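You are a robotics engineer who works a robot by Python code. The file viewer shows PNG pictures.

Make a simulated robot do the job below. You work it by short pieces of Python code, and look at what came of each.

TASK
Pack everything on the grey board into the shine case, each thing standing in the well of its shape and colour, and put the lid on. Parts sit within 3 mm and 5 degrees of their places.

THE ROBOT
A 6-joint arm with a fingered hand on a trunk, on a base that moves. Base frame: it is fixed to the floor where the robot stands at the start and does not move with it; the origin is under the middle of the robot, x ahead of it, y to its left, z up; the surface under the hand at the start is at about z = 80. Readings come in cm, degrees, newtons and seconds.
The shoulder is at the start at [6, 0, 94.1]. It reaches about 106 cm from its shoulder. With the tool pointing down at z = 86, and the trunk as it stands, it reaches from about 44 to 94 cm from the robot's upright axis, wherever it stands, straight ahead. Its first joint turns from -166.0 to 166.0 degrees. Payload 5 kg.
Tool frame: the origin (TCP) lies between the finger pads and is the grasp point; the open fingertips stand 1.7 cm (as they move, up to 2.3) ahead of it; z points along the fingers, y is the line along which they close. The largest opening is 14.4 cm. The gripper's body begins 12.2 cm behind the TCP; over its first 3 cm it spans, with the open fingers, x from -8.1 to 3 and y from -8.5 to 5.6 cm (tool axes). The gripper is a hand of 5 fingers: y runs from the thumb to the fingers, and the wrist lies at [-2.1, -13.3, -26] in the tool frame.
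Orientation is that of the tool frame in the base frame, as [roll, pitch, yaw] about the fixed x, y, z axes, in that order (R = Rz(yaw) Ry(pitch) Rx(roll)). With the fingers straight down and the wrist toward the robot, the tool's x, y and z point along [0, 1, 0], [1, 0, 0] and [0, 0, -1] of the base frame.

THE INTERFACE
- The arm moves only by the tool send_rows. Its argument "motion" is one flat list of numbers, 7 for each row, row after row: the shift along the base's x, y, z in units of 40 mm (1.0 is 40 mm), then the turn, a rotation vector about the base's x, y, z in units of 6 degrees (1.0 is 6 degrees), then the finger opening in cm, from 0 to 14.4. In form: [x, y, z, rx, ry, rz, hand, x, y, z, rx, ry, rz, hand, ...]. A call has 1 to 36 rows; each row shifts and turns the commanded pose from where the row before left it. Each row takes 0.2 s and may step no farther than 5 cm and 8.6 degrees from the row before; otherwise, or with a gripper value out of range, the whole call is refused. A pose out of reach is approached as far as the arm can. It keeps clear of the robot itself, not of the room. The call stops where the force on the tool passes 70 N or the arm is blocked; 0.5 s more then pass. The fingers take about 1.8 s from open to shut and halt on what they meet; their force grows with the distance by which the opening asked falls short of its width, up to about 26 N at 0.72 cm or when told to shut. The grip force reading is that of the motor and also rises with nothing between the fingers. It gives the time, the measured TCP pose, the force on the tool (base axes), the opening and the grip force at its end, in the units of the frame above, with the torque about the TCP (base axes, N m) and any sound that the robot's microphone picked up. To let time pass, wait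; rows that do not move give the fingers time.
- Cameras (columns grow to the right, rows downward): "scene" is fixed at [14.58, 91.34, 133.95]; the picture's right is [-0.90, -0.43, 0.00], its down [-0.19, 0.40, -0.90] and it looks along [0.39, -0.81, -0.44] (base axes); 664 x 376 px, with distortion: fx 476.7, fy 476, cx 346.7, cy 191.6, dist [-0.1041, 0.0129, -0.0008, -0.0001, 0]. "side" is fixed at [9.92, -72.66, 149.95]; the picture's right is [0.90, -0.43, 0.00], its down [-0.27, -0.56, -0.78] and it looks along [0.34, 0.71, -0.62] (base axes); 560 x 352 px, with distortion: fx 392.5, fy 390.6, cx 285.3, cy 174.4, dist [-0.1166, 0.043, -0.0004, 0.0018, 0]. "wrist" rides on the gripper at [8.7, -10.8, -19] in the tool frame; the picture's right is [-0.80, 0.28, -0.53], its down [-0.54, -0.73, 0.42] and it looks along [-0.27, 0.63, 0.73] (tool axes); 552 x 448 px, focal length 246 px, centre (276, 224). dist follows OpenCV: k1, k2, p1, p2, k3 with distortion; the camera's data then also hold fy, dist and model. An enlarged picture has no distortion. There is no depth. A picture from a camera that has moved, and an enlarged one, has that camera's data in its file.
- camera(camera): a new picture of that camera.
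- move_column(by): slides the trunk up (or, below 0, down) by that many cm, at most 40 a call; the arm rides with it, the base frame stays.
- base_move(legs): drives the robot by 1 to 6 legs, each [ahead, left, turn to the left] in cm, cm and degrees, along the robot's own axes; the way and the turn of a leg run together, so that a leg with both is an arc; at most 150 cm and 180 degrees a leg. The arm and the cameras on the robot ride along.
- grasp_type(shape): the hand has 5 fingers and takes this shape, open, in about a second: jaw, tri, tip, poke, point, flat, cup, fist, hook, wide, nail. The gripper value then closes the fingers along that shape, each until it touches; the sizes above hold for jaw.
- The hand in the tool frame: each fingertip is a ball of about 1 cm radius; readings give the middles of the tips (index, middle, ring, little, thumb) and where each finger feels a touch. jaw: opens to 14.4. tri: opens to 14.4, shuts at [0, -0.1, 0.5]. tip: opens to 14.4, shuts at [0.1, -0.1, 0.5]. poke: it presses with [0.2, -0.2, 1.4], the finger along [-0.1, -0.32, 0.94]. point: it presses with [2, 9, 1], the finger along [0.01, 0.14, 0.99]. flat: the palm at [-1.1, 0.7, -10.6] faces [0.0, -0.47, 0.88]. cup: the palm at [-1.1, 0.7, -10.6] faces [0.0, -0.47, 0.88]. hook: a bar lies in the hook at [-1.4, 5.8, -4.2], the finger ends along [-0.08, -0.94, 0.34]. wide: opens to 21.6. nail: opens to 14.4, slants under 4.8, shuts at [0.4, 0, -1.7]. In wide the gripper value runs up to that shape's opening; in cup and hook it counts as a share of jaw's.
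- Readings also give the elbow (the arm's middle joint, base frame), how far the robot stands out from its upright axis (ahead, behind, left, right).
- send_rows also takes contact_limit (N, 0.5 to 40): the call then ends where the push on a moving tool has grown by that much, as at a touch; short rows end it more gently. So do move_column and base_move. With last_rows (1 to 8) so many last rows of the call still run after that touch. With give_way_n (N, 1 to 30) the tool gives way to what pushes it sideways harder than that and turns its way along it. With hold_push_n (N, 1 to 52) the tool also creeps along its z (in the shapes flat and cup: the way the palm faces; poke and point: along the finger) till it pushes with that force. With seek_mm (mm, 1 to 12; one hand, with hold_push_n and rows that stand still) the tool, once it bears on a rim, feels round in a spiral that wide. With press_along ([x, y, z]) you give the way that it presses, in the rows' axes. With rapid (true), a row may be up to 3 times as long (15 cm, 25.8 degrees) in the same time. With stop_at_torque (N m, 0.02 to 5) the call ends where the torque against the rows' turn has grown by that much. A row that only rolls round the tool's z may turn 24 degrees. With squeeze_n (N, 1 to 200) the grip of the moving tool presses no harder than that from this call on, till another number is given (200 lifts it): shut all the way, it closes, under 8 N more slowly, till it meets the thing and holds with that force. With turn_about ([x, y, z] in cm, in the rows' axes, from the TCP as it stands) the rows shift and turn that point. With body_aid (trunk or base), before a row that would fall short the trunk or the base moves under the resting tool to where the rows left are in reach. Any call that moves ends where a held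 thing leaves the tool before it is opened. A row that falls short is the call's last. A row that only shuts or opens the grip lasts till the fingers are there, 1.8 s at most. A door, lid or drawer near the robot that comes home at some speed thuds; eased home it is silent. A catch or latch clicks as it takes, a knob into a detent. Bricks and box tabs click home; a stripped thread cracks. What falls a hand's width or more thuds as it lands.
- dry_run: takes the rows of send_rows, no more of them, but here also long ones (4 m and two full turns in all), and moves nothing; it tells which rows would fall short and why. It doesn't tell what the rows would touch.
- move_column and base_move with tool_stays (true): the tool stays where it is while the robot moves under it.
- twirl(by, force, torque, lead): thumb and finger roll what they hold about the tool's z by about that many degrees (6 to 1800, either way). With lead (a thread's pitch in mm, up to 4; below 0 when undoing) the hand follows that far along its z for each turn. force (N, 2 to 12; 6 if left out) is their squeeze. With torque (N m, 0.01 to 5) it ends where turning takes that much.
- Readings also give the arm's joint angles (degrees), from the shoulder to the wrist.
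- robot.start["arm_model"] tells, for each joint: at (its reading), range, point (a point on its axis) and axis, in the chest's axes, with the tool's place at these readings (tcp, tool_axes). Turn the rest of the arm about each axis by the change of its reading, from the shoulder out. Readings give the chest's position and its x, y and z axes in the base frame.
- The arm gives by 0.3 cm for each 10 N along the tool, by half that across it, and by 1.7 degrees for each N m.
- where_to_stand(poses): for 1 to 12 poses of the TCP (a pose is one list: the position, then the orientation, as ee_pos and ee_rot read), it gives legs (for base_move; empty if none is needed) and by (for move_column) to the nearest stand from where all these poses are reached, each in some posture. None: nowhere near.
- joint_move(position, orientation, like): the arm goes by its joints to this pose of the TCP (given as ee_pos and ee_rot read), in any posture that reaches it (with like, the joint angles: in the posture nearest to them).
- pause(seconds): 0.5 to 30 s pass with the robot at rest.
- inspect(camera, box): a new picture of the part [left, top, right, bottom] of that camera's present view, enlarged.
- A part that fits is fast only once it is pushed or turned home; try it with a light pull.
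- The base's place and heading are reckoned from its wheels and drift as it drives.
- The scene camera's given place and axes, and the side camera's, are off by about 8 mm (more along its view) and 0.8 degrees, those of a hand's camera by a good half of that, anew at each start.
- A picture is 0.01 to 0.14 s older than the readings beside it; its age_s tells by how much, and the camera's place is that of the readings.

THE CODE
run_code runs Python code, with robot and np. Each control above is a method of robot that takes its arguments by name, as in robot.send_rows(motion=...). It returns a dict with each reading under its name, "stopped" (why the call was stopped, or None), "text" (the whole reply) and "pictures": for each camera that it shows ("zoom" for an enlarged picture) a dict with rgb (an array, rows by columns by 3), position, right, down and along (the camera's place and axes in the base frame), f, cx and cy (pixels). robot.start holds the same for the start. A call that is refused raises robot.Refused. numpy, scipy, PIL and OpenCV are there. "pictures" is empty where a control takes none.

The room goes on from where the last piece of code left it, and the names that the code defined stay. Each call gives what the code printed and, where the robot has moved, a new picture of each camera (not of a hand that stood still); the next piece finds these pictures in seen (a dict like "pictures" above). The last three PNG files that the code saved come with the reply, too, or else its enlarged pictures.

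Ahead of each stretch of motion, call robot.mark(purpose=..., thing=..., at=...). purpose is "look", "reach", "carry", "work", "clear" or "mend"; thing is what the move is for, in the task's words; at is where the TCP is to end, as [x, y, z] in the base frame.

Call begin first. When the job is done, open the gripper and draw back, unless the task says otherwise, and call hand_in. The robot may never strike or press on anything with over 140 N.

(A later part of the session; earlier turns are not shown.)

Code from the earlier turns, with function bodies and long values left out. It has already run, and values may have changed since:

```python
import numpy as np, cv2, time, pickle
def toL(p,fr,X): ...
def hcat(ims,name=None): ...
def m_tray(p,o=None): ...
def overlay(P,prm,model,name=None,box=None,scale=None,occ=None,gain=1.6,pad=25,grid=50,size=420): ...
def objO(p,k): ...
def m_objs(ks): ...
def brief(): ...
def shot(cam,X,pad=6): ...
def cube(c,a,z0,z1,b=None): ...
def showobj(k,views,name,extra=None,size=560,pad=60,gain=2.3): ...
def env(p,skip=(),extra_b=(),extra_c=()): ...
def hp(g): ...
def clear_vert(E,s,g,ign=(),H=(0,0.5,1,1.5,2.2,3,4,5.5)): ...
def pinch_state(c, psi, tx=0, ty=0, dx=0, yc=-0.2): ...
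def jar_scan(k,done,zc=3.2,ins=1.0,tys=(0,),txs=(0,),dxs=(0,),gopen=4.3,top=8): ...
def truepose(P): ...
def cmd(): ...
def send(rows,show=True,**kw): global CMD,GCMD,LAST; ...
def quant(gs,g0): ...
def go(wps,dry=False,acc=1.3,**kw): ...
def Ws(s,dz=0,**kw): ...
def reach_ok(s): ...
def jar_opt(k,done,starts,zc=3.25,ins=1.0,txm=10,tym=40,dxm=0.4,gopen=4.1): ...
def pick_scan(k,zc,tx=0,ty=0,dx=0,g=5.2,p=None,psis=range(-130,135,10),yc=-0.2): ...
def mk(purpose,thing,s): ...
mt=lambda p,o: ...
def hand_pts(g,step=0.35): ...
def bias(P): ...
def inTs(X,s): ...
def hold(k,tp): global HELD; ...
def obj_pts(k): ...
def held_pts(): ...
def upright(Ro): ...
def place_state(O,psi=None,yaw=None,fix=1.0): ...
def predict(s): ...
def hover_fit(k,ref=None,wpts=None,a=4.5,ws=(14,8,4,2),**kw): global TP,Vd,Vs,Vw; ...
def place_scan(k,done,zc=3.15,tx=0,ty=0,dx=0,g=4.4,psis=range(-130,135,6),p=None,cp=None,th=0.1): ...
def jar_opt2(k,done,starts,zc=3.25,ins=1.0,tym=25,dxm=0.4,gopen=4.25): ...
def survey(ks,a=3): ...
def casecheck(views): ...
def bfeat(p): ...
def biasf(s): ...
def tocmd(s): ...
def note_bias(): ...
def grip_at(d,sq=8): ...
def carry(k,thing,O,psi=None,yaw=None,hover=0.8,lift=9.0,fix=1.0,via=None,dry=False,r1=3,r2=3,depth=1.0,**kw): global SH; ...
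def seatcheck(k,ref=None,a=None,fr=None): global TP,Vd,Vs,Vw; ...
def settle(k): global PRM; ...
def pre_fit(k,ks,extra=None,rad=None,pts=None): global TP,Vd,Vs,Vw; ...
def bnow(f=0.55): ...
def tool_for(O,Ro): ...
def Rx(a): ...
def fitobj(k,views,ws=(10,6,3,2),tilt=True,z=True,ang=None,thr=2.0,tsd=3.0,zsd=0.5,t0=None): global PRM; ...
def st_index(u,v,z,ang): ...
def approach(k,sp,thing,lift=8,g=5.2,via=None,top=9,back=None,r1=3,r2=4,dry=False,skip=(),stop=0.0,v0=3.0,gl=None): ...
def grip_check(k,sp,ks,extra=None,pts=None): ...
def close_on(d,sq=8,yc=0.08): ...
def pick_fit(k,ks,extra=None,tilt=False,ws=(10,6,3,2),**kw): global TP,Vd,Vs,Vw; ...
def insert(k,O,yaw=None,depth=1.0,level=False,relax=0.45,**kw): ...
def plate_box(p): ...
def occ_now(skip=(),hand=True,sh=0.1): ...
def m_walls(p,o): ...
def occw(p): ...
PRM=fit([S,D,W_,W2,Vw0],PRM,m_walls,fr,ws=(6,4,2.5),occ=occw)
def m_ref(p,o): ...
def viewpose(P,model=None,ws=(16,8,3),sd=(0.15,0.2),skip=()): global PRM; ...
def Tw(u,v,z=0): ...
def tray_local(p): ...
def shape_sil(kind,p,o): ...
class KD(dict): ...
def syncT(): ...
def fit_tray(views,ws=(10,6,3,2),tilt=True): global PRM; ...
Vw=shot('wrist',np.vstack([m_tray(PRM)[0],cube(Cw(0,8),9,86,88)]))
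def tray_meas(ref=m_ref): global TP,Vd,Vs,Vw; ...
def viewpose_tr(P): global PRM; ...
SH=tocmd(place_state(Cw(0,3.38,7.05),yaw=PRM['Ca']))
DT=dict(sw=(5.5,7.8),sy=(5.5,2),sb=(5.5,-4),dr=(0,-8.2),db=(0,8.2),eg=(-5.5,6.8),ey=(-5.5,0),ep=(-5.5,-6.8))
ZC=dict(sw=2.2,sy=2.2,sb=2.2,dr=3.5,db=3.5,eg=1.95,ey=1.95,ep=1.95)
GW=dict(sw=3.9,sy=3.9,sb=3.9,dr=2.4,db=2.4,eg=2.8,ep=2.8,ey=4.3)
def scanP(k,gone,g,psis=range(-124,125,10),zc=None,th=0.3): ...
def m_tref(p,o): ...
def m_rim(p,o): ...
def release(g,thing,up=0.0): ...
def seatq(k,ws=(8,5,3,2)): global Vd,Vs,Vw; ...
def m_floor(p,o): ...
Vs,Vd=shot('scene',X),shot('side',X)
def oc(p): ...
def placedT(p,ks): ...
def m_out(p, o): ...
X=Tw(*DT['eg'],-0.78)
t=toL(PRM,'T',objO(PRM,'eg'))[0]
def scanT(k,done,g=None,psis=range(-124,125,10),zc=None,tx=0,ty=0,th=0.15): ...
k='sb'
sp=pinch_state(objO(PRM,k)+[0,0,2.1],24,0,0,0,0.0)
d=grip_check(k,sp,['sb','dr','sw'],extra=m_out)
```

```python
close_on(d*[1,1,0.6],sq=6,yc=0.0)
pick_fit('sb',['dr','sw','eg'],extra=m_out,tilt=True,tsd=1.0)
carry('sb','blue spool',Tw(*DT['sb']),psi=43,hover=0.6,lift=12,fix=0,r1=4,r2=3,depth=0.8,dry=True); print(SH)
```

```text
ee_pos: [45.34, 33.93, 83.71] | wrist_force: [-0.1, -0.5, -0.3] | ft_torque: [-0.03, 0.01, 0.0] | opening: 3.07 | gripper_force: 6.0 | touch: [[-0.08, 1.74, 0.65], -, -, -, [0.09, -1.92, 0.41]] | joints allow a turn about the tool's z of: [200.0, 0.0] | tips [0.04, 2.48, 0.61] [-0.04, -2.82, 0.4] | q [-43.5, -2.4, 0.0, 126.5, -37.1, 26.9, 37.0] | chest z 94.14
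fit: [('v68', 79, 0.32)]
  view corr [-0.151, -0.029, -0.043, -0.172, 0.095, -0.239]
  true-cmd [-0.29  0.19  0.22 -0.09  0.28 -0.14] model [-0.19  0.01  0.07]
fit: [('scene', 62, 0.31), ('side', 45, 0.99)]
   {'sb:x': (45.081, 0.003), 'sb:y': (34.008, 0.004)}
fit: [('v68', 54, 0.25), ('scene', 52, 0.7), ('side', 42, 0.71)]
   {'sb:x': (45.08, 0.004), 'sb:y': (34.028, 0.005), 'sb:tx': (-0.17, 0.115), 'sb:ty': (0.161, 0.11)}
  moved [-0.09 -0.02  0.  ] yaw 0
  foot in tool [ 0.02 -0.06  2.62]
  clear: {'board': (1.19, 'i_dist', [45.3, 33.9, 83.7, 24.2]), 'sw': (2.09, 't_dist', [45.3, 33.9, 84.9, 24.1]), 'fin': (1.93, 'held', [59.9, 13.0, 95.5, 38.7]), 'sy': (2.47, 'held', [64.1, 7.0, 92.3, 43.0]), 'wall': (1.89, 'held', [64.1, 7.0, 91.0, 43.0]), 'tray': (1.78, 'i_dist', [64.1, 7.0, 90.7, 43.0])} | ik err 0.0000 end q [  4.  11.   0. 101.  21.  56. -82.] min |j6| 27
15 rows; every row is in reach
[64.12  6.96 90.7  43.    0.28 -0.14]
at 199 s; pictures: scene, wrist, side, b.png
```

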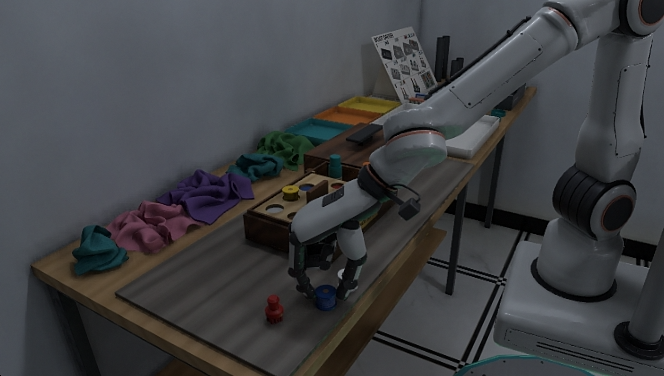

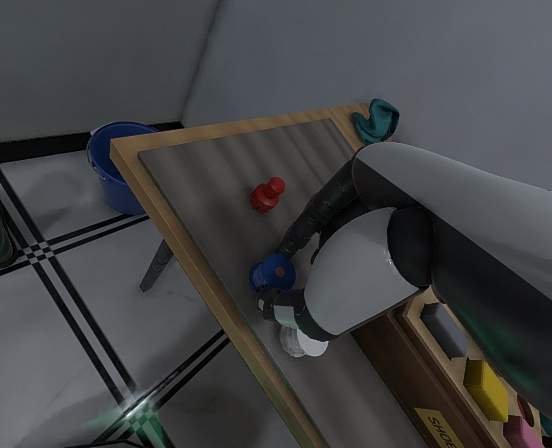

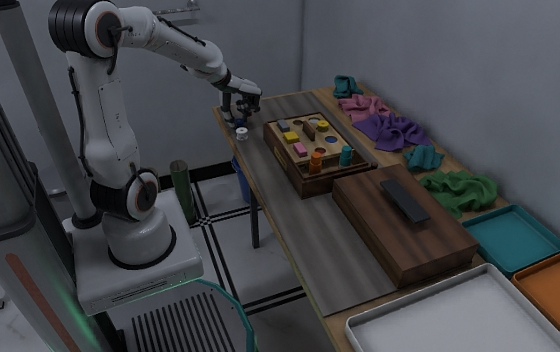

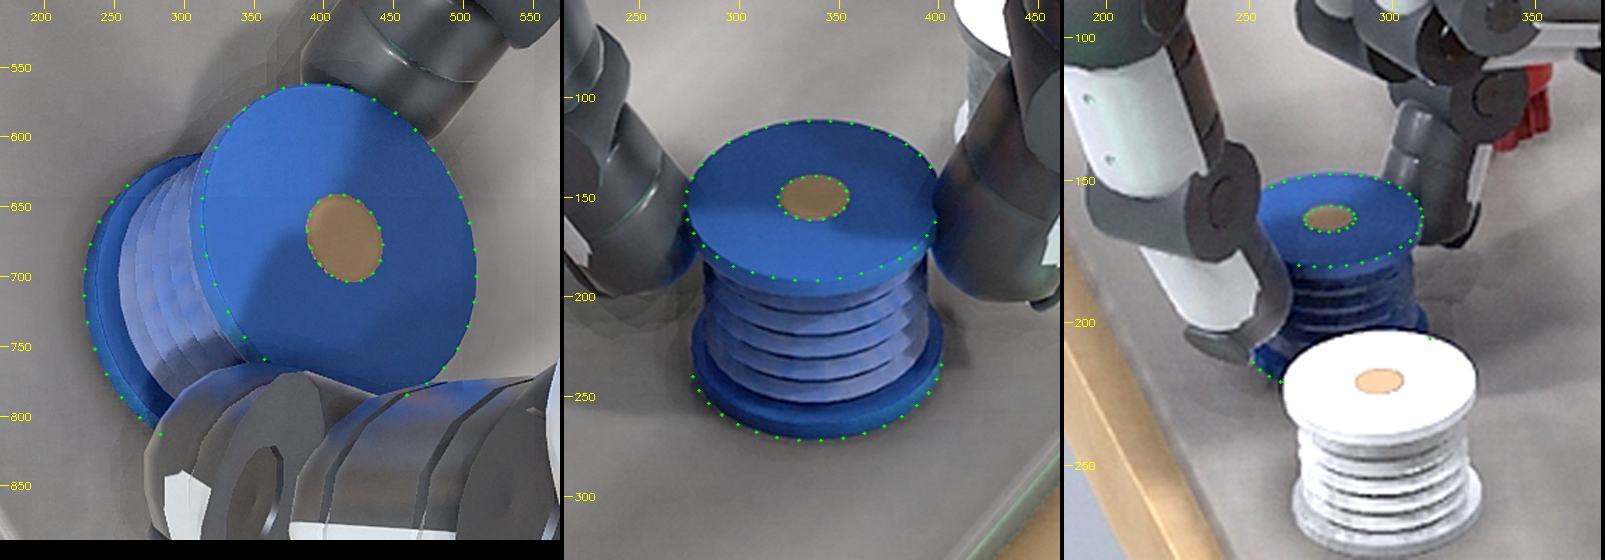

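```python
carry('sb','blue spool',Tw(*DT['sb']),psi=43,hover=0.55,lift=12,fix=0,r1=4,r2=3,depth=0.8)
hover_fit('sb',m_tref); print('tray frame',toL(PRM,'T',objO(PRM,'sb'))[0],DT['sb'])
```

```text
clear: {'board': (1.19, 'i_dist', [45.3, 33.9, 83.7, 24.2]), 'sw': (2.09, 't_dist', [45.3, 33.9, 84.9, 24.1]), 'fin': (1.93, 'held', [59.9, 13.0, 95.5, 38.7]), 'sy': (2.47, 'held', [64.1, 7.0, 92.3, 43.0]), 'wall': (1.9, 'held', [64.1, 7.0, 91.1, 43.0]), 'tray': (1.73, 'i_dist', [64.1, 7.0, 90.7, 43.0])} | ik err 0.0000 end q [  4.  11.   0. 101.  21.  56. -82.] min |j6| 27
ee_pos: [64.22, 6.96, 90.82] | wrist_force: [1.0, 0.9, -1.3] | ft_torque: [0.01, -0.03, 0.03] | opening: 3.21 | gripper_force: 6.2 | touch: [[0.02, 1.69, 0.7], -, -, -, [0.1, -1.86, 0.44]] | joints allow a turn about the tool's z of: [30.0, -80.0] | tips [-0.04, 2.46, 0.57] [-0.04, -2.82, 0.4] | q [4.0, 10.3, 0.0, 100.9, 21.1, 55.6, -81.6] | chest z 94.12
  rows 15 cmd [64.12  6.96 90.65 43.    0.28 -0.14] read-cmd [ 0.1   0.    0.17  0.01  0.31 -0.26]
fit: [('v69', 340, 0.32)]
  view corr [-0.086, 0.127, -0.045, 0.087, -0.054, -0.057]
  true [64.1   7.07 90.8  42.95  0.49 -0.37] true-cmd [-0.02  0.11  0.15 -0.05  0.21 -0.23]
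fit: [('v69', 53, 0.47), ('scene', 56, 0.33), ('side', 26, 0.25)]
   {'sb:x': (64.016, 0.005), 'sb:y': (7.039, 0.006), 'sb:z': (88.22, 0.004), 'sb:tx': (-0.119, 0.136), 'sb:ty': (-0.513, 0.105)}
  vs predicted [-0.03  0.02  0.05] case frame [ 5.33 -0.58  5.53]
tray frame [ 5.39 -3.91  0.73] (5.5, -4)
at 202 s; pictures: scene, wrist, side, a.png
```

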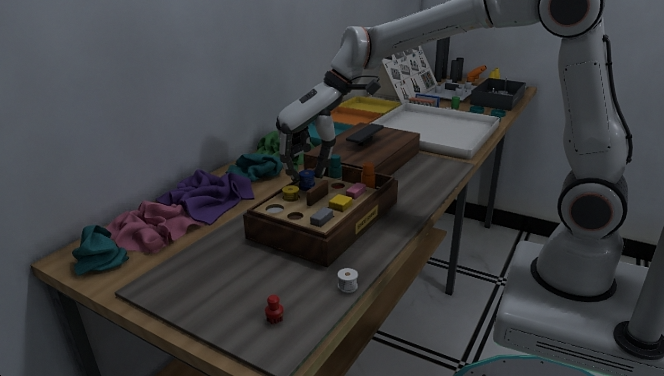

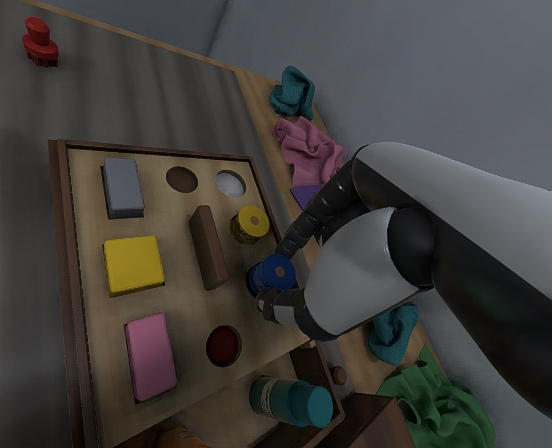

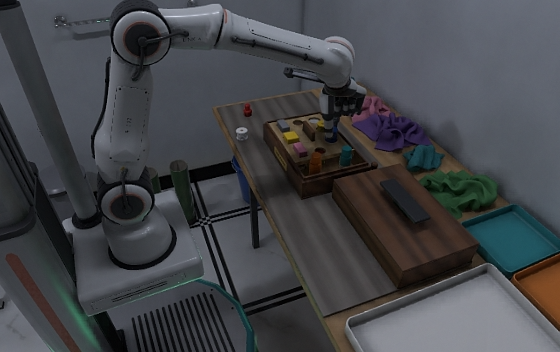

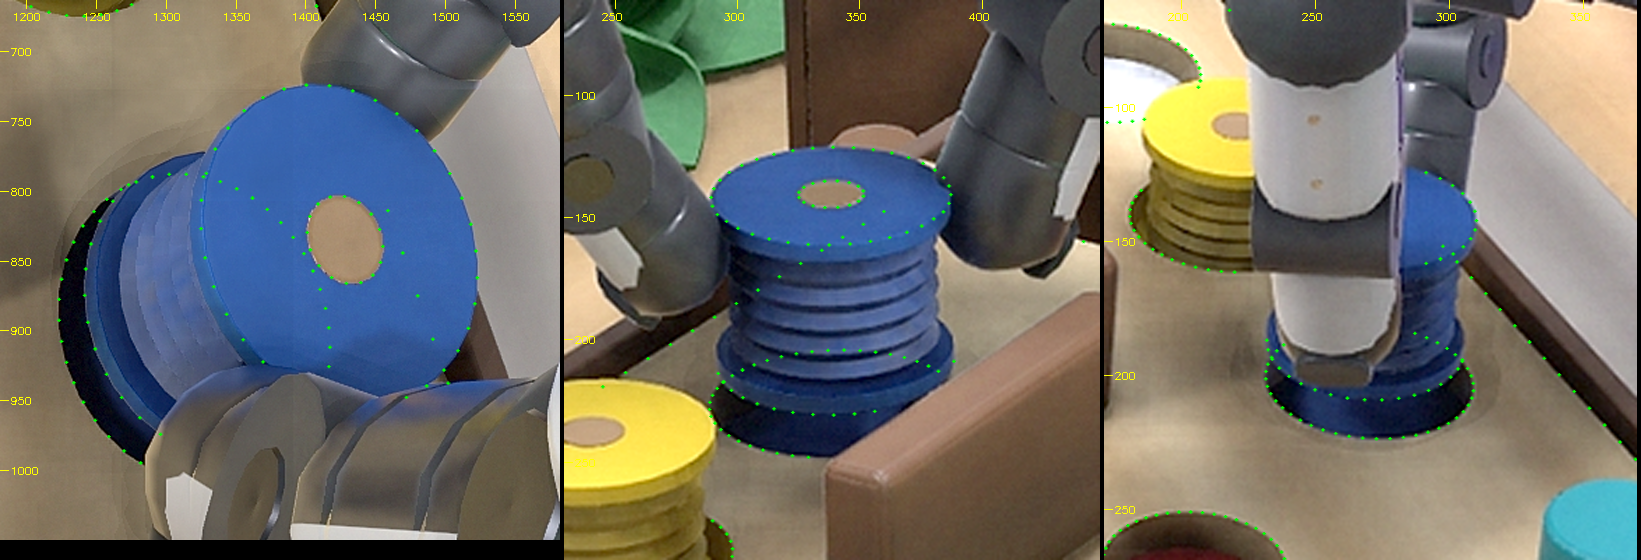

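```python
insert('sb',Tw(*DT['sb']),depth=0.8,relax=0.1,end=-0.02,lim=2.5)
seatcheck('sb',m_tref,fr='T'); t=toL(PRM,'T',objO(PRM,'sb'))[0]
if t[2]<-0.66:
    release(4.1,'blue spool',-max(0,t[2]+0.78)); seatq('sb',ws=(5,3,2)); PRM['sb:tx']=PRM['sb:ty']=0.
```

```text
correction [ 0.09 -0.09] [0. 0. 0.]
ee_pos: [64.16, 6.95, 89.38] | wrist_force: [0.3, -0.2, -0.4] | ft_torque: [0.08, 0.02, 0.0] | opening: 3.21 | gripper_force: 6.0 | touch: [[-0.01, 1.69, 0.67], -, -, -, [0.08, -1.9, 0.42]] | joints allow a turn about the tool's z of: [30.0, -80.0] | tips [-0.04, 2.46, 0.57] [-0.04, -2.82, 0.4] | q [4.3, 11.4, 0.0, 101.7, 23.0, 54.6, -83.6] | chest z 94.11
  moved [-0.06 -0.01 -1.44  0.48 -0.12  0.37] foot at -0.71
fit: [('v70', 329, 0.33)]
  view corr [-0.099, 0.136, 0.043, 0.024, -0.08, -0.068]
  true-cmd [-0.1   0.18  0.23  0.41  0.11  0.08]
fit: [('v70', 40, 0.3), ('scene', 44, 0.21), ('side', 12, 0.2)]
   {'sb:x': (64.044, 0.007), 'sb:y': (7.023, 0.007), 'sb:z': (86.743, 0.004), 'sb:tx': (0.11, 0.147), 'sb:ty': (-0.448, 0.131)}
  seat [ 5.42 -3.92 -0.74]
fit: [('v71', 298, 0.25)]
  view corr [-0.093, -0.015, 0.022, -0.021, 0.044, 0.035]
fit: [('v71', 42, 0.25), ('scene', 51, 0.21), ('side', 13, 0.24)]
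   {'sb:x': (64.019, 0.007), 'sb:y': (6.97, 0.007), 'sb:z': (86.677, 0.004), 'sb:tx': (-0.275, 0.146), 'sb:ty': (-0.39, 0.12)}
  seat [ 5.4  -3.98 -0.81] target (5.5, -4) yaw 23.47
at 206 s; pictures: scene, wrist, side, a.png
```

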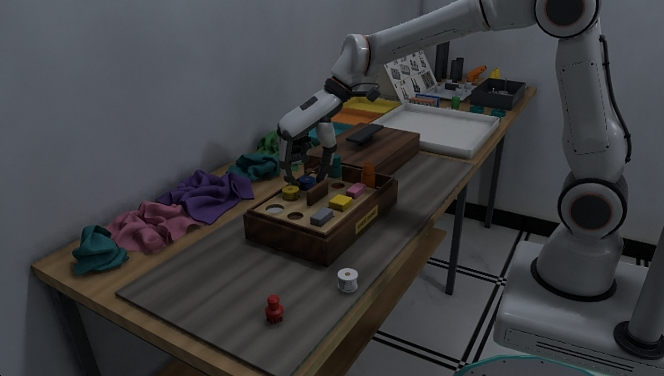

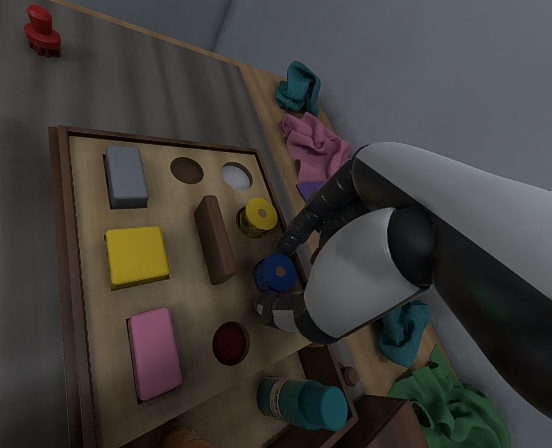

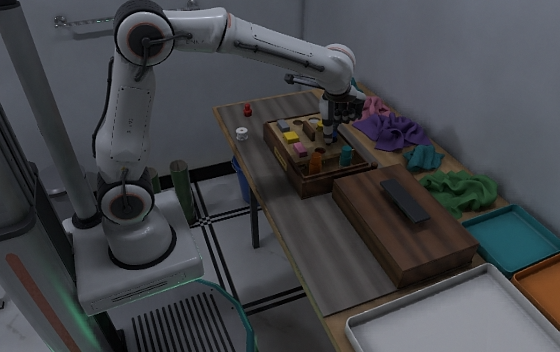

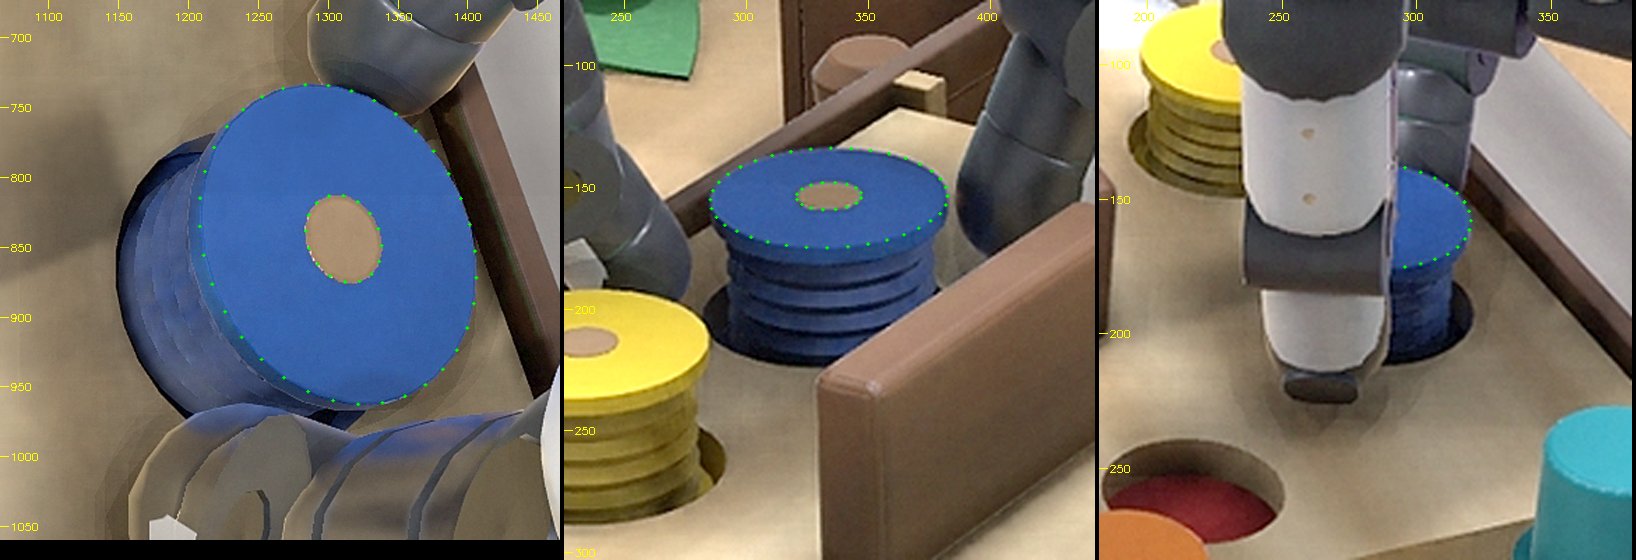

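```python
def multi(ks,ws=(4,2.5,2),name='b.png',tsd=3.0):
    X=np.vstack([cube(objO(PRM,q),3.5,objO(PRM,q)[2],objO(PRM,q)[2]+4.5) for q in ks]); V1,V2=shot('scene',X),shot('side',X)
    V0=shot('wrist',np.vstack([m_tray(PRM)[0],X])); viewpose(V0,m_tref)
    for q in ks:
        fitobj(q,[V0,V1,V2],ws=ws,tsd=tsd); print('  ',q,'tray frame',toL(PRM,'T',objO(PRM,q))[0],DT[q],'yaw',round(PRM.get(q+':a',0)-PRM['Ta'],2))
    hcat([overlay(P,PRM,m_objs(ks),occ=occ_now(skip=ks),size=620,gain=2.2) for P in (V0,V1,V2)],name)
multi(['eg','ey','ep'])
for q in('eg','ey','ep'): PRM[q+':tx']=PRM[q+':ty']=0.
c=objO(PRM,'db'); X=cube(c,3,c[2],c[2]+5); V1,V2=shot('scene',X),shot('side',X); V0=shot('wrist',np.vstack([m_tray(PRM)[0],X])); viewpose(V0,m_tref)
showobj('db',[V0,V1,V2],'a.png')
for psi in(20,30,45,55): print(psi,reach_ok(pinch_state(objO(PRM,'sw')+[0,0,2.1],psi,0,0,0,0.0)))
```

```text
fit: [('v72', 308, 0.31)]
  view corr [-0.094, -0.015, 0.023, -0.022, 0.057, 0.032]
fit: [('v72', 18, 0.3), ('scene', 20, 0.27), ('side', 20, 0.13)]
   {'eg:x': (54.074, 0.01), 'eg:y': (18.567, 0.005), 'eg:z': (86.693, 0.005), 'eg:a': (-4.392, 0.096), 'eg:tx': (0.037, 0.221), 'eg:ty': (0.524, 0.3)}
   eg tray frame [-5.41  6.82 -0.79] (-5.5, 6.8) yaw 0.04
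fit: [('v72', 17, 0.13), ('scene', 18, 0.22), ('side', 16, 0.29)]
   {'ey:x': (53.354, 0.007), 'ey:y': (11.702, 0.007), 'ey:z': (86.7, 0.007), 'ey:a': (-4.749, 0.1), 'ey:tx': (0.12, 0.322), 'ey:ty': (0.339, 0.233)}
   ey tray frame [-5.6  -0.08 -0.79] (-5.5, 0) yaw -0.32
fit: [('v72', 27, 0.57), ('scene', 15, 0.63), ('side', 19, 0.52)]
   {'ep:x': (52.89, 0.01), 'ep:y': (5.113, 0.006), 'ep:z': (86.733, 0.007), 'ep:a': (-5.099, 0.078), 'ep:tx': (0.286, 0.192), 'ep:ty': (1.257, 0.312)}
   ep tray frame [-5.55 -6.69 -0.75] (-5.5, -6.8) yaw -0.67
fit: [('v73', 304, 0.29)]
  view corr [-0.093, -0.016, 0.021, -0.011, 0.039, 0.039]
20 (True, array([-39., -10.,   0., 134., -38.,  27.,  38.]), 0.17)
30 (True, array([-35., -10.,   0., 135., -16.,  22.,   9.]), 0.13)
45 (True, array([-30.,  -9.,   0., 133.,  19.,  25., -43.]), 0.15)
55 (True, array([-26.,  -7.,   0., 131.,  31.,  32., -67.]), 0.2)
at 206 s; pictures: b.png, a.png
```

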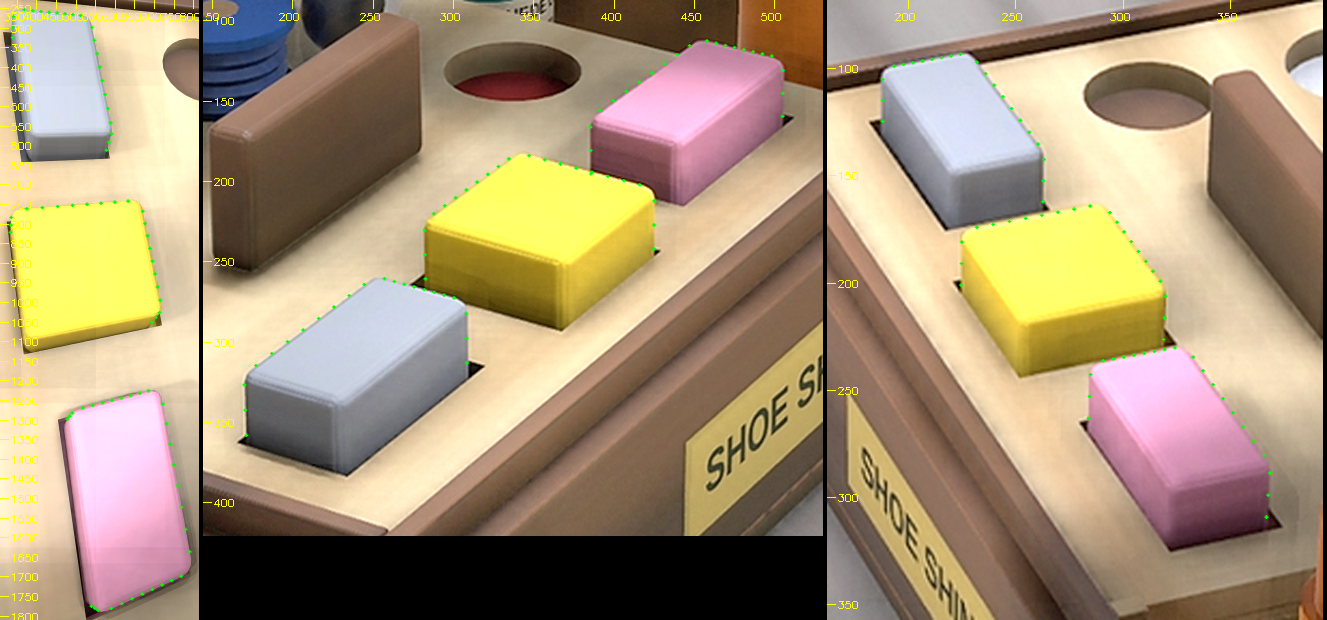

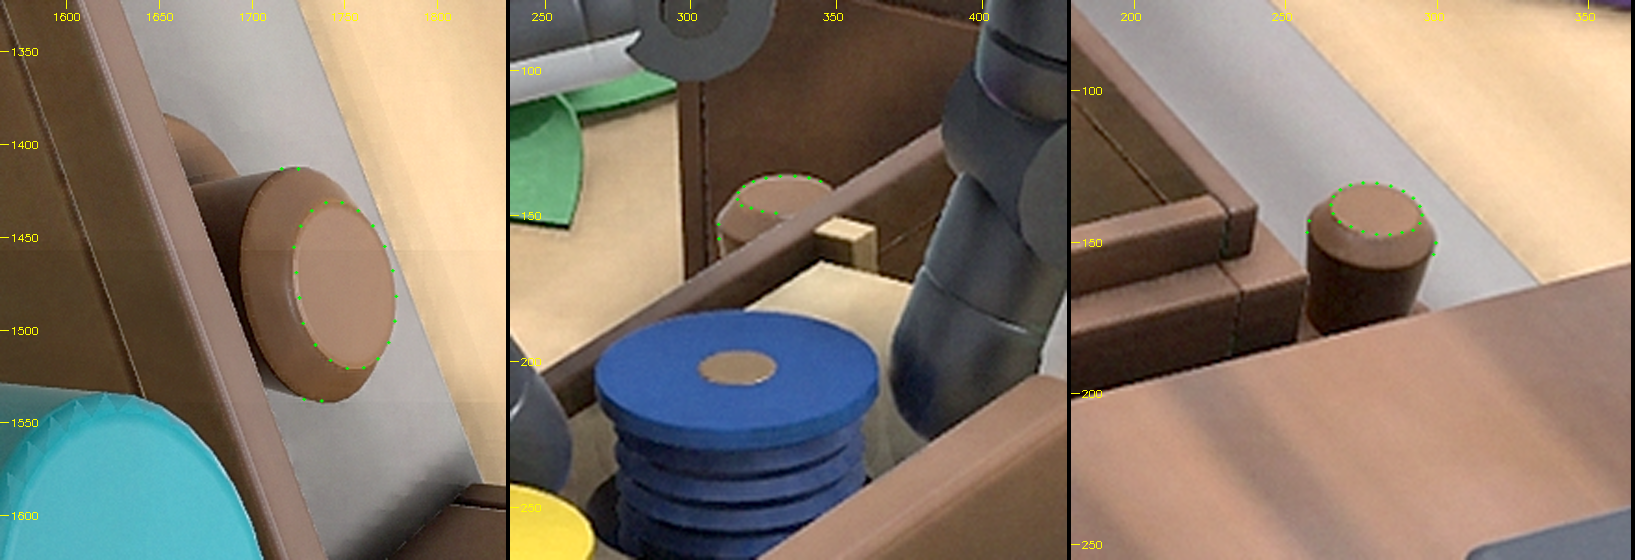

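```python
k='sw'; sp=pinch_state(objO(PRM,k)+[0,0,2.1],58,0,0,0,0.0); print(sp,reach_ok(sp))
approach(k,sp,'white spool',lift=6,g=4.7,top=10.5,r1=2.5,r2=4)
d=grip_check(k,sp,['sw','dr'],extra=m_out)
```

```text
[43.87 28.05 83.64 58.    0.    0.  ] (True, array([-26.,  -6.,   0., 131.,  32.,  34., -73.]), 0.21)
  clear: {'sb': (0.13, 'i_dist', [64.0, 6.9, 89.2, 43.4]), 'fin': (2.46, 'i_dist', [58.3, 13.0, 94.8, 47.4]), 'board': (1.06, 'i_dist', [44.0, 28.1, 83.6, 58.0])} | ik err 0.0000 end q [-26.  -6.   0. 131.  33.  34. -73.] min |j6| 34
ee_pos: [43.92, 28.07, 83.88] | wrist_force: [0.5, 0.0, 0.4] | ft_torque: [0.01, 0.02, -0.01] | opening: 4.48 | gripper_force: 0.0 | joints allow a turn about the tool's z of: [10.0, -90.0] | tips [0.13, 3.3, 0.62] [-0.01, -3.53, 0.42] | q [-25.3, -6.2, 0.0, 130.4, 32.6, 34.6, -73.6] | chest z 94.0
  rows 15 cmd [44.03 28.06 83.57 58.   -0.    0.  ] read-cmd [-0.11  0.01  0.31  0.05 -0.01  0.02]
fit: [('v74', 97, 0.28)]
  view corr [-0.139, -0.002, 0.034, 0.156, 0.215, 0.092]
  true-cmd [-0.23 -0.02  0.26  0.15 -0.03  0.29] model [-0.16 -0.    0.07]
  needed shift [ 0.08  0.02 -0.19] in tool [-0.06  0.05  0.19]
at 210 s; pictures: scene, wrist, side, a.png
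```

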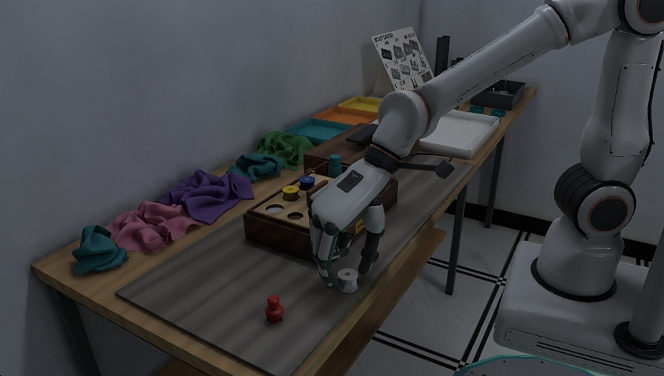

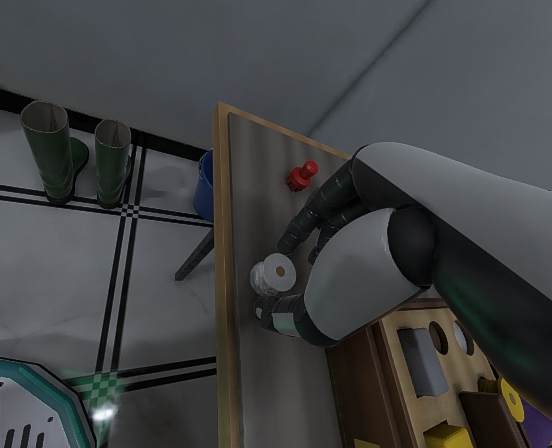

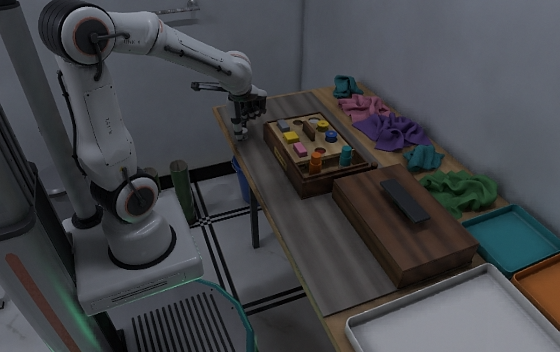

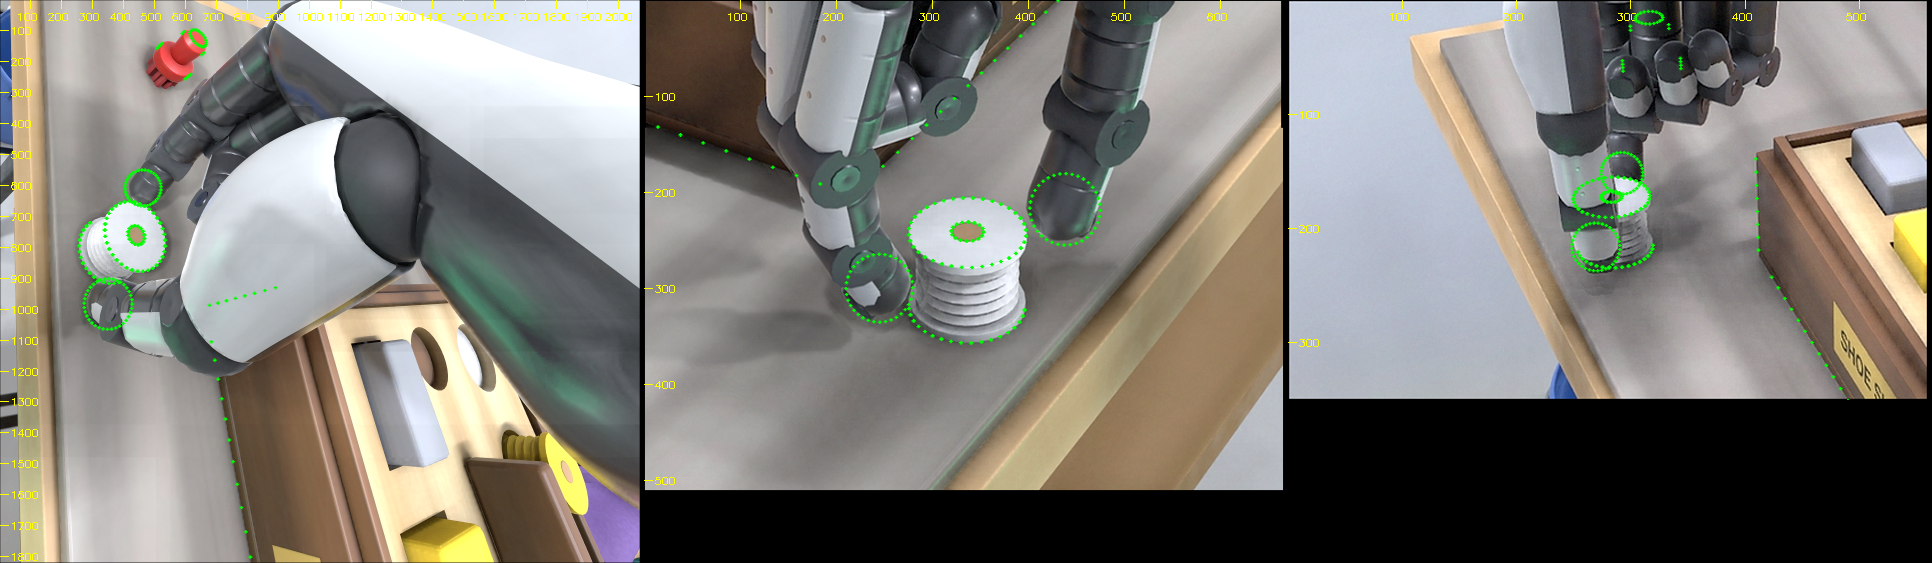

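```python
close_on(d*[1,1,0.6],sq=6,yc=0.0)
pick_fit('sw',['dr','eg'],extra=m_out,tilt=True,tsd=1.0)
carry('sw','white spool',Tw(*DT['sw']),psi=38,hover=0.55,lift=11,fix=0,r1=3.5,r2=3,depth=0.8,dry=True); print(SH)
```

```text
ee_pos: [44.09, 28.16, 83.74] | wrist_force: [0.1, 0.2, 0.0] | ft_torque: [0.02, 0.01, 0.01] | opening: 3.05 | gripper_force: 6.4 | touch: [[-0.03, 1.58, 0.66], -, -, -, [0.16, -1.83, 0.47]] | joints allow a turn about the tool's z of: [10.0, -90.0] | tips [0.1, 2.39, 0.55] [0.12, -2.91, 0.32] | q [-25.3, -6.0, 0.0, 130.5, 33.0, 34.4, -73.9] | chest z 94.0
fit: [('v75', 60, 0.25)]
  view corr [-0.238, 0.052, 0.149, -0.104, 0.196, -0.033]
  true-cmd [-0.29 -0.01  0.26  0.02  0.07  0.22] model [-0.16 -0.01  0.09]
fit: [('scene', 64, 0.36), ('side', 28, 0.96)]
   {'sw:x': (43.764, 0.003), 'sw:y': (27.897, 0.004)}
fit: [('v75', 52, 0.63), ('scene', 46, 1.34), ('side', 27, 0.52)]
   {'sw:x': (43.747, 0.004), 'sw:y': (27.974, 0.006), 'sw:tx': (0.217, 0.123), 'sw:ty': (0.807, 0.099)}
  moved [-0.12 -0.08  0.  ] yaw 0
  foot in tool [-0.   -0.11  2.62]
  clear: {'board': (1.23, 'i_dist', [44.1, 28.2, 83.7, 58.0]), 'sy': (2.17, 'held', [65.1, 18.8, 92.4, 38.1]), 'wall': (1.69, 'held', [65.1, 18.7, 90.6, 38.0])} | ik err 0.0000 end q [-10.  12.   0.  99.  16.  45. -56.] min |j6| 34
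12 rows; every row is in reach
[65.13 18.72 90.64 38.    0.07  0.22]
at 211 s; pictures: scene, wrist, side, b.png
```

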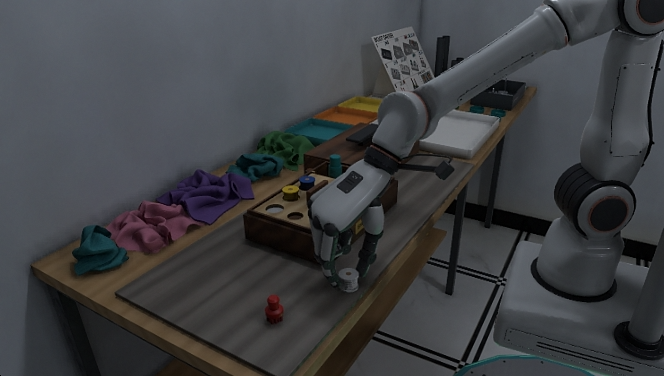

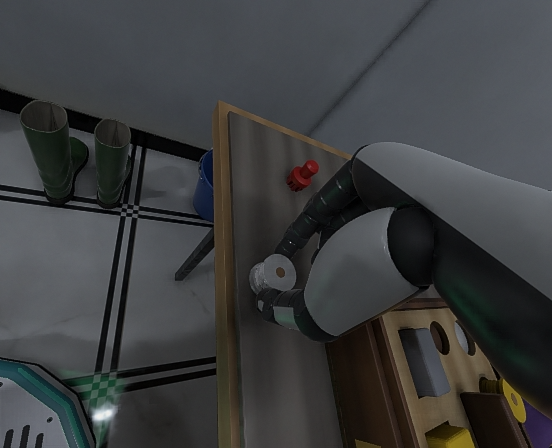

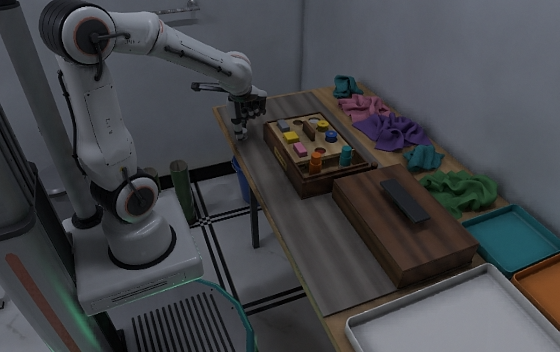

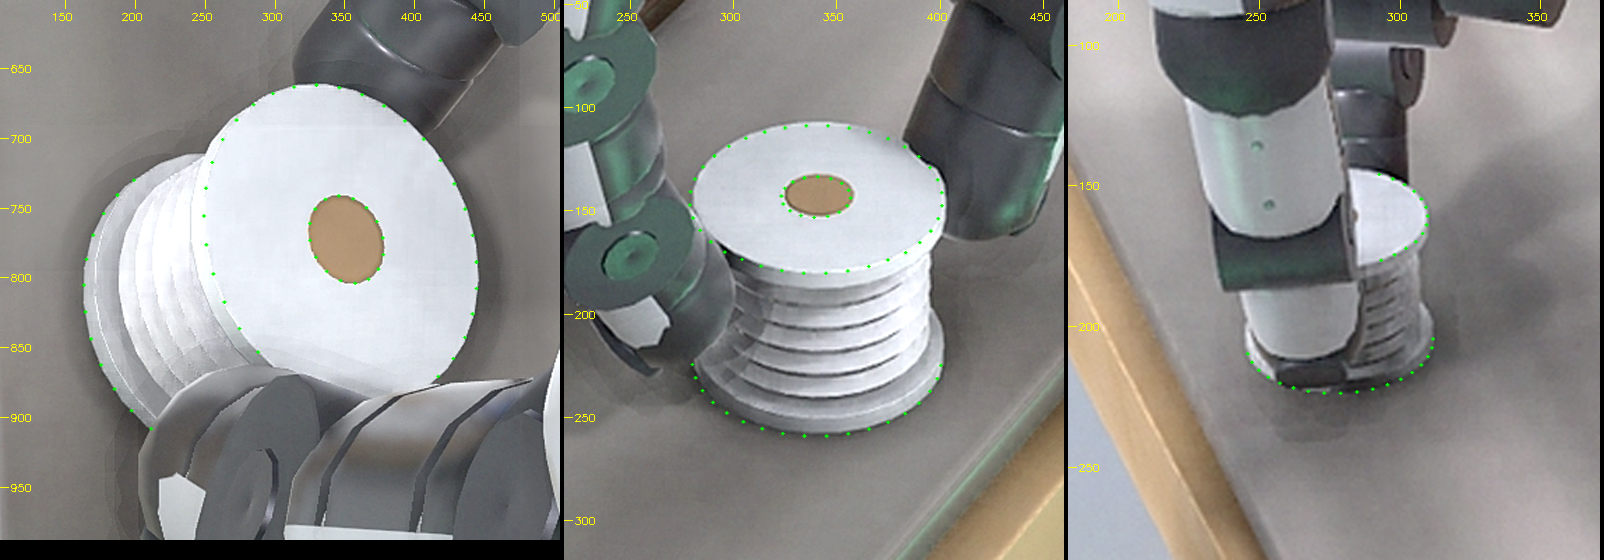

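```python
carry('sw','white spool',Tw(*DT['sw']),psi=38,hover=0.55,lift=11,fix=0,r1=3.5,r2=3,depth=0.8)
hover_fit('sw',m_tref); print('tray frame',toL(PRM,'T',objO(PRM,'sw'))[0],DT['sw'])
```

```text
clear: {'board': (1.23, 'i_dist', [44.1, 28.2, 83.7, 58.0]), 'sy': (2.17, 'held', [65.1, 18.8, 92.4, 38.1]), 'wall': (1.69, 'held', [65.1, 18.7, 90.6, 38.0])} | ik err 0.0000 end q [-10.  12.   0.  99.  16.  45. -56.] min |j6| 34
ee_pos: [65.08, 18.91, 90.96] | wrist_force: [0.1, -0.7, 0.2] | ft_torque: [0.0, -0.01, 0.02] | opening: 2.94 | gripper_force: 6.2 | touch: [[-0.02, 1.53, 0.65], -, -, -, [0.25, -1.94, 0.39]] | joints allow a turn about the tool's z of: [150.0, -90.0] | tips [0.1, 2.39, 0.55] [0.15, -2.78, 0.38] | q [-9.9, 11.7, 0.0, 99.0, 15.5, 45.6, -57.0] | chest z 94.08
  rows 12 cmd [65.13 18.72 90.64 38.    0.07  0.22] read-cmd [-0.05  0.19  0.32  0.36  0.19  0.04]
fit: [('v76', 174, 0.42)]
  view corr [-0.156, 0.064, -0.1, 0.082, 0.078, -0.024]
  true [64.96 18.96 90.97 38.34  0.27  0.37] true-cmd [-0.18  0.24  0.33  0.34  0.2   0.15]
fit: [('v76', 56, 0.29), ('scene', 60, 0.22), ('side', 31, 0.21)]
   {'sw:x': (64.828, 0.004), 'sw:y': (18.911, 0.005), 'sw:z': (88.419, 0.003), 'sw:tx': (0.644, 0.103), 'sw:ty': (0.496, 0.095)}
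  vs predicted [-0.03  0.01  0.07] case frame [ 5.24 11.32  5.73]
tray frame [5.28 7.99 0.93] (5.5, 7.8)
at 214 s; pictures: scene, wrist, side, a.png
```

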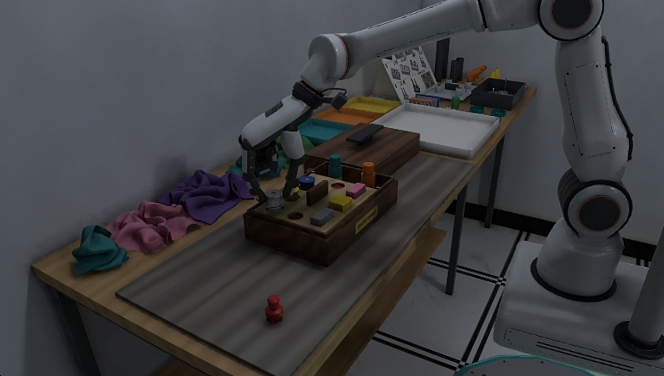

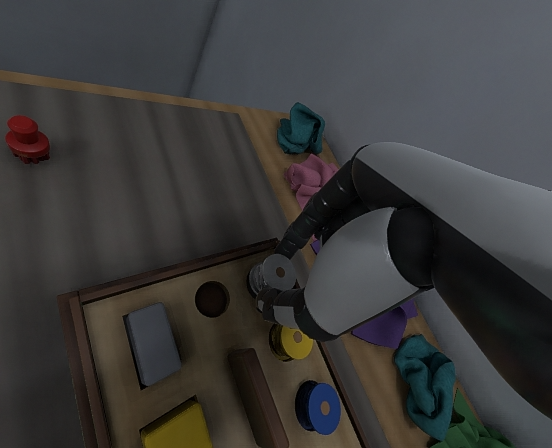

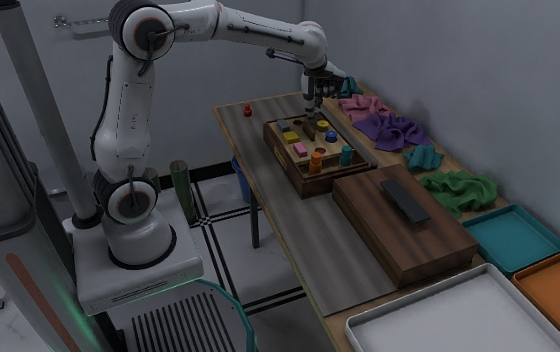

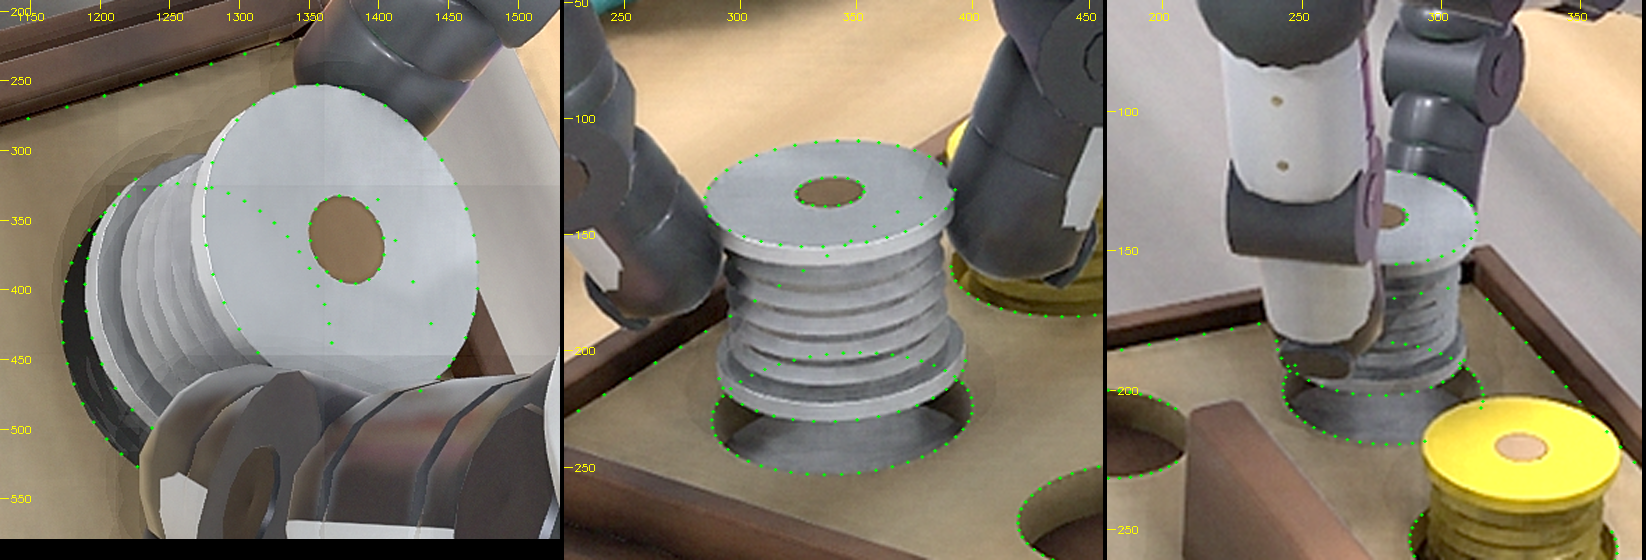

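```python
insert('sw',Tw(*DT['sw']),depth=0.8,relax=0.05,end=0.0,lim=2.5)
seatcheck('sw',m_tref,fr='T'); t=toL(PRM,'T',objO(PRM,'sw'))[0]
if t[2]<-0.66:
    release(4.05,'white spool',-max(0,t[2]+0.78)); seatq('sw',ws=(5,3,2)); PRM['sw:tx']=PRM['sw:ty']=0.
```

```text
correction [ 0.19 -0.2 ] [0. 0. 0.]
ee_pos: [65.25, 18.67, 89.15] | wrist_force: [-0.1, -0.6, 2.0] | ft_torque: [-0.04, -0.01, -0.01] | opening: 2.94 | gripper_force: 6.0 | touch: [[0.04, 1.62, 0.64], -, -, -, [0.21, -1.99, 0.33]] | joints allow a turn about the tool's z of: [10.0, -90.0] | tips [0.1, 2.39, 0.55] [-0.01, -2.81, 0.39] | q [-9.7, 12.7, 0.0, 100.3, 17.6, 43.3, -58.5] | chest z 94.08
  moved [ 0.17 -0.24 -1.81  0.06  0.   -0.02] foot at -0.88
fit: [('v77', 173, 0.46)]
  view corr [-0.133, 0.14, 0.073, 0.031, 0.035, -0.045]
  true-cmd [-0.16  0.2   0.32  0.38  0.2   0.06]
fit: [('v77', 41, 0.18), ('scene', 45, 0.29), ('side', 17, 0.15)]
   {'sw:x': (65.067, 0.007), 'sw:y': (18.646, 0.007), 'sw:z': (86.682, 0.004), 'sw:tx': (-0.048, 0.159), 'sw:ty': (-0.201, 0.123)}
  seat [ 5.54  7.75 -0.8 ]
fit: [('v78', 164, 0.31)]
  view corr [-0.12, 0.056, -0.053, -0.073, -0.034, 0.024]
fit: [('v78', 49, 0.27), ('scene', 49, 0.2), ('side', 23, 0.19)]
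   {'sw:x': (65.05, 0.007), 'sw:y': (18.614, 0.007), 'sw:z': (86.677, 0.004), 'sw:tx': (-0.317, 0.149), 'sw:ty': (-0.373, 0.113)}
  seat [ 5.53  7.71 -0.81] target (5.5, 7.8) yaw -15.25
at 218 s; pictures: scene, wrist, side, a.png
```

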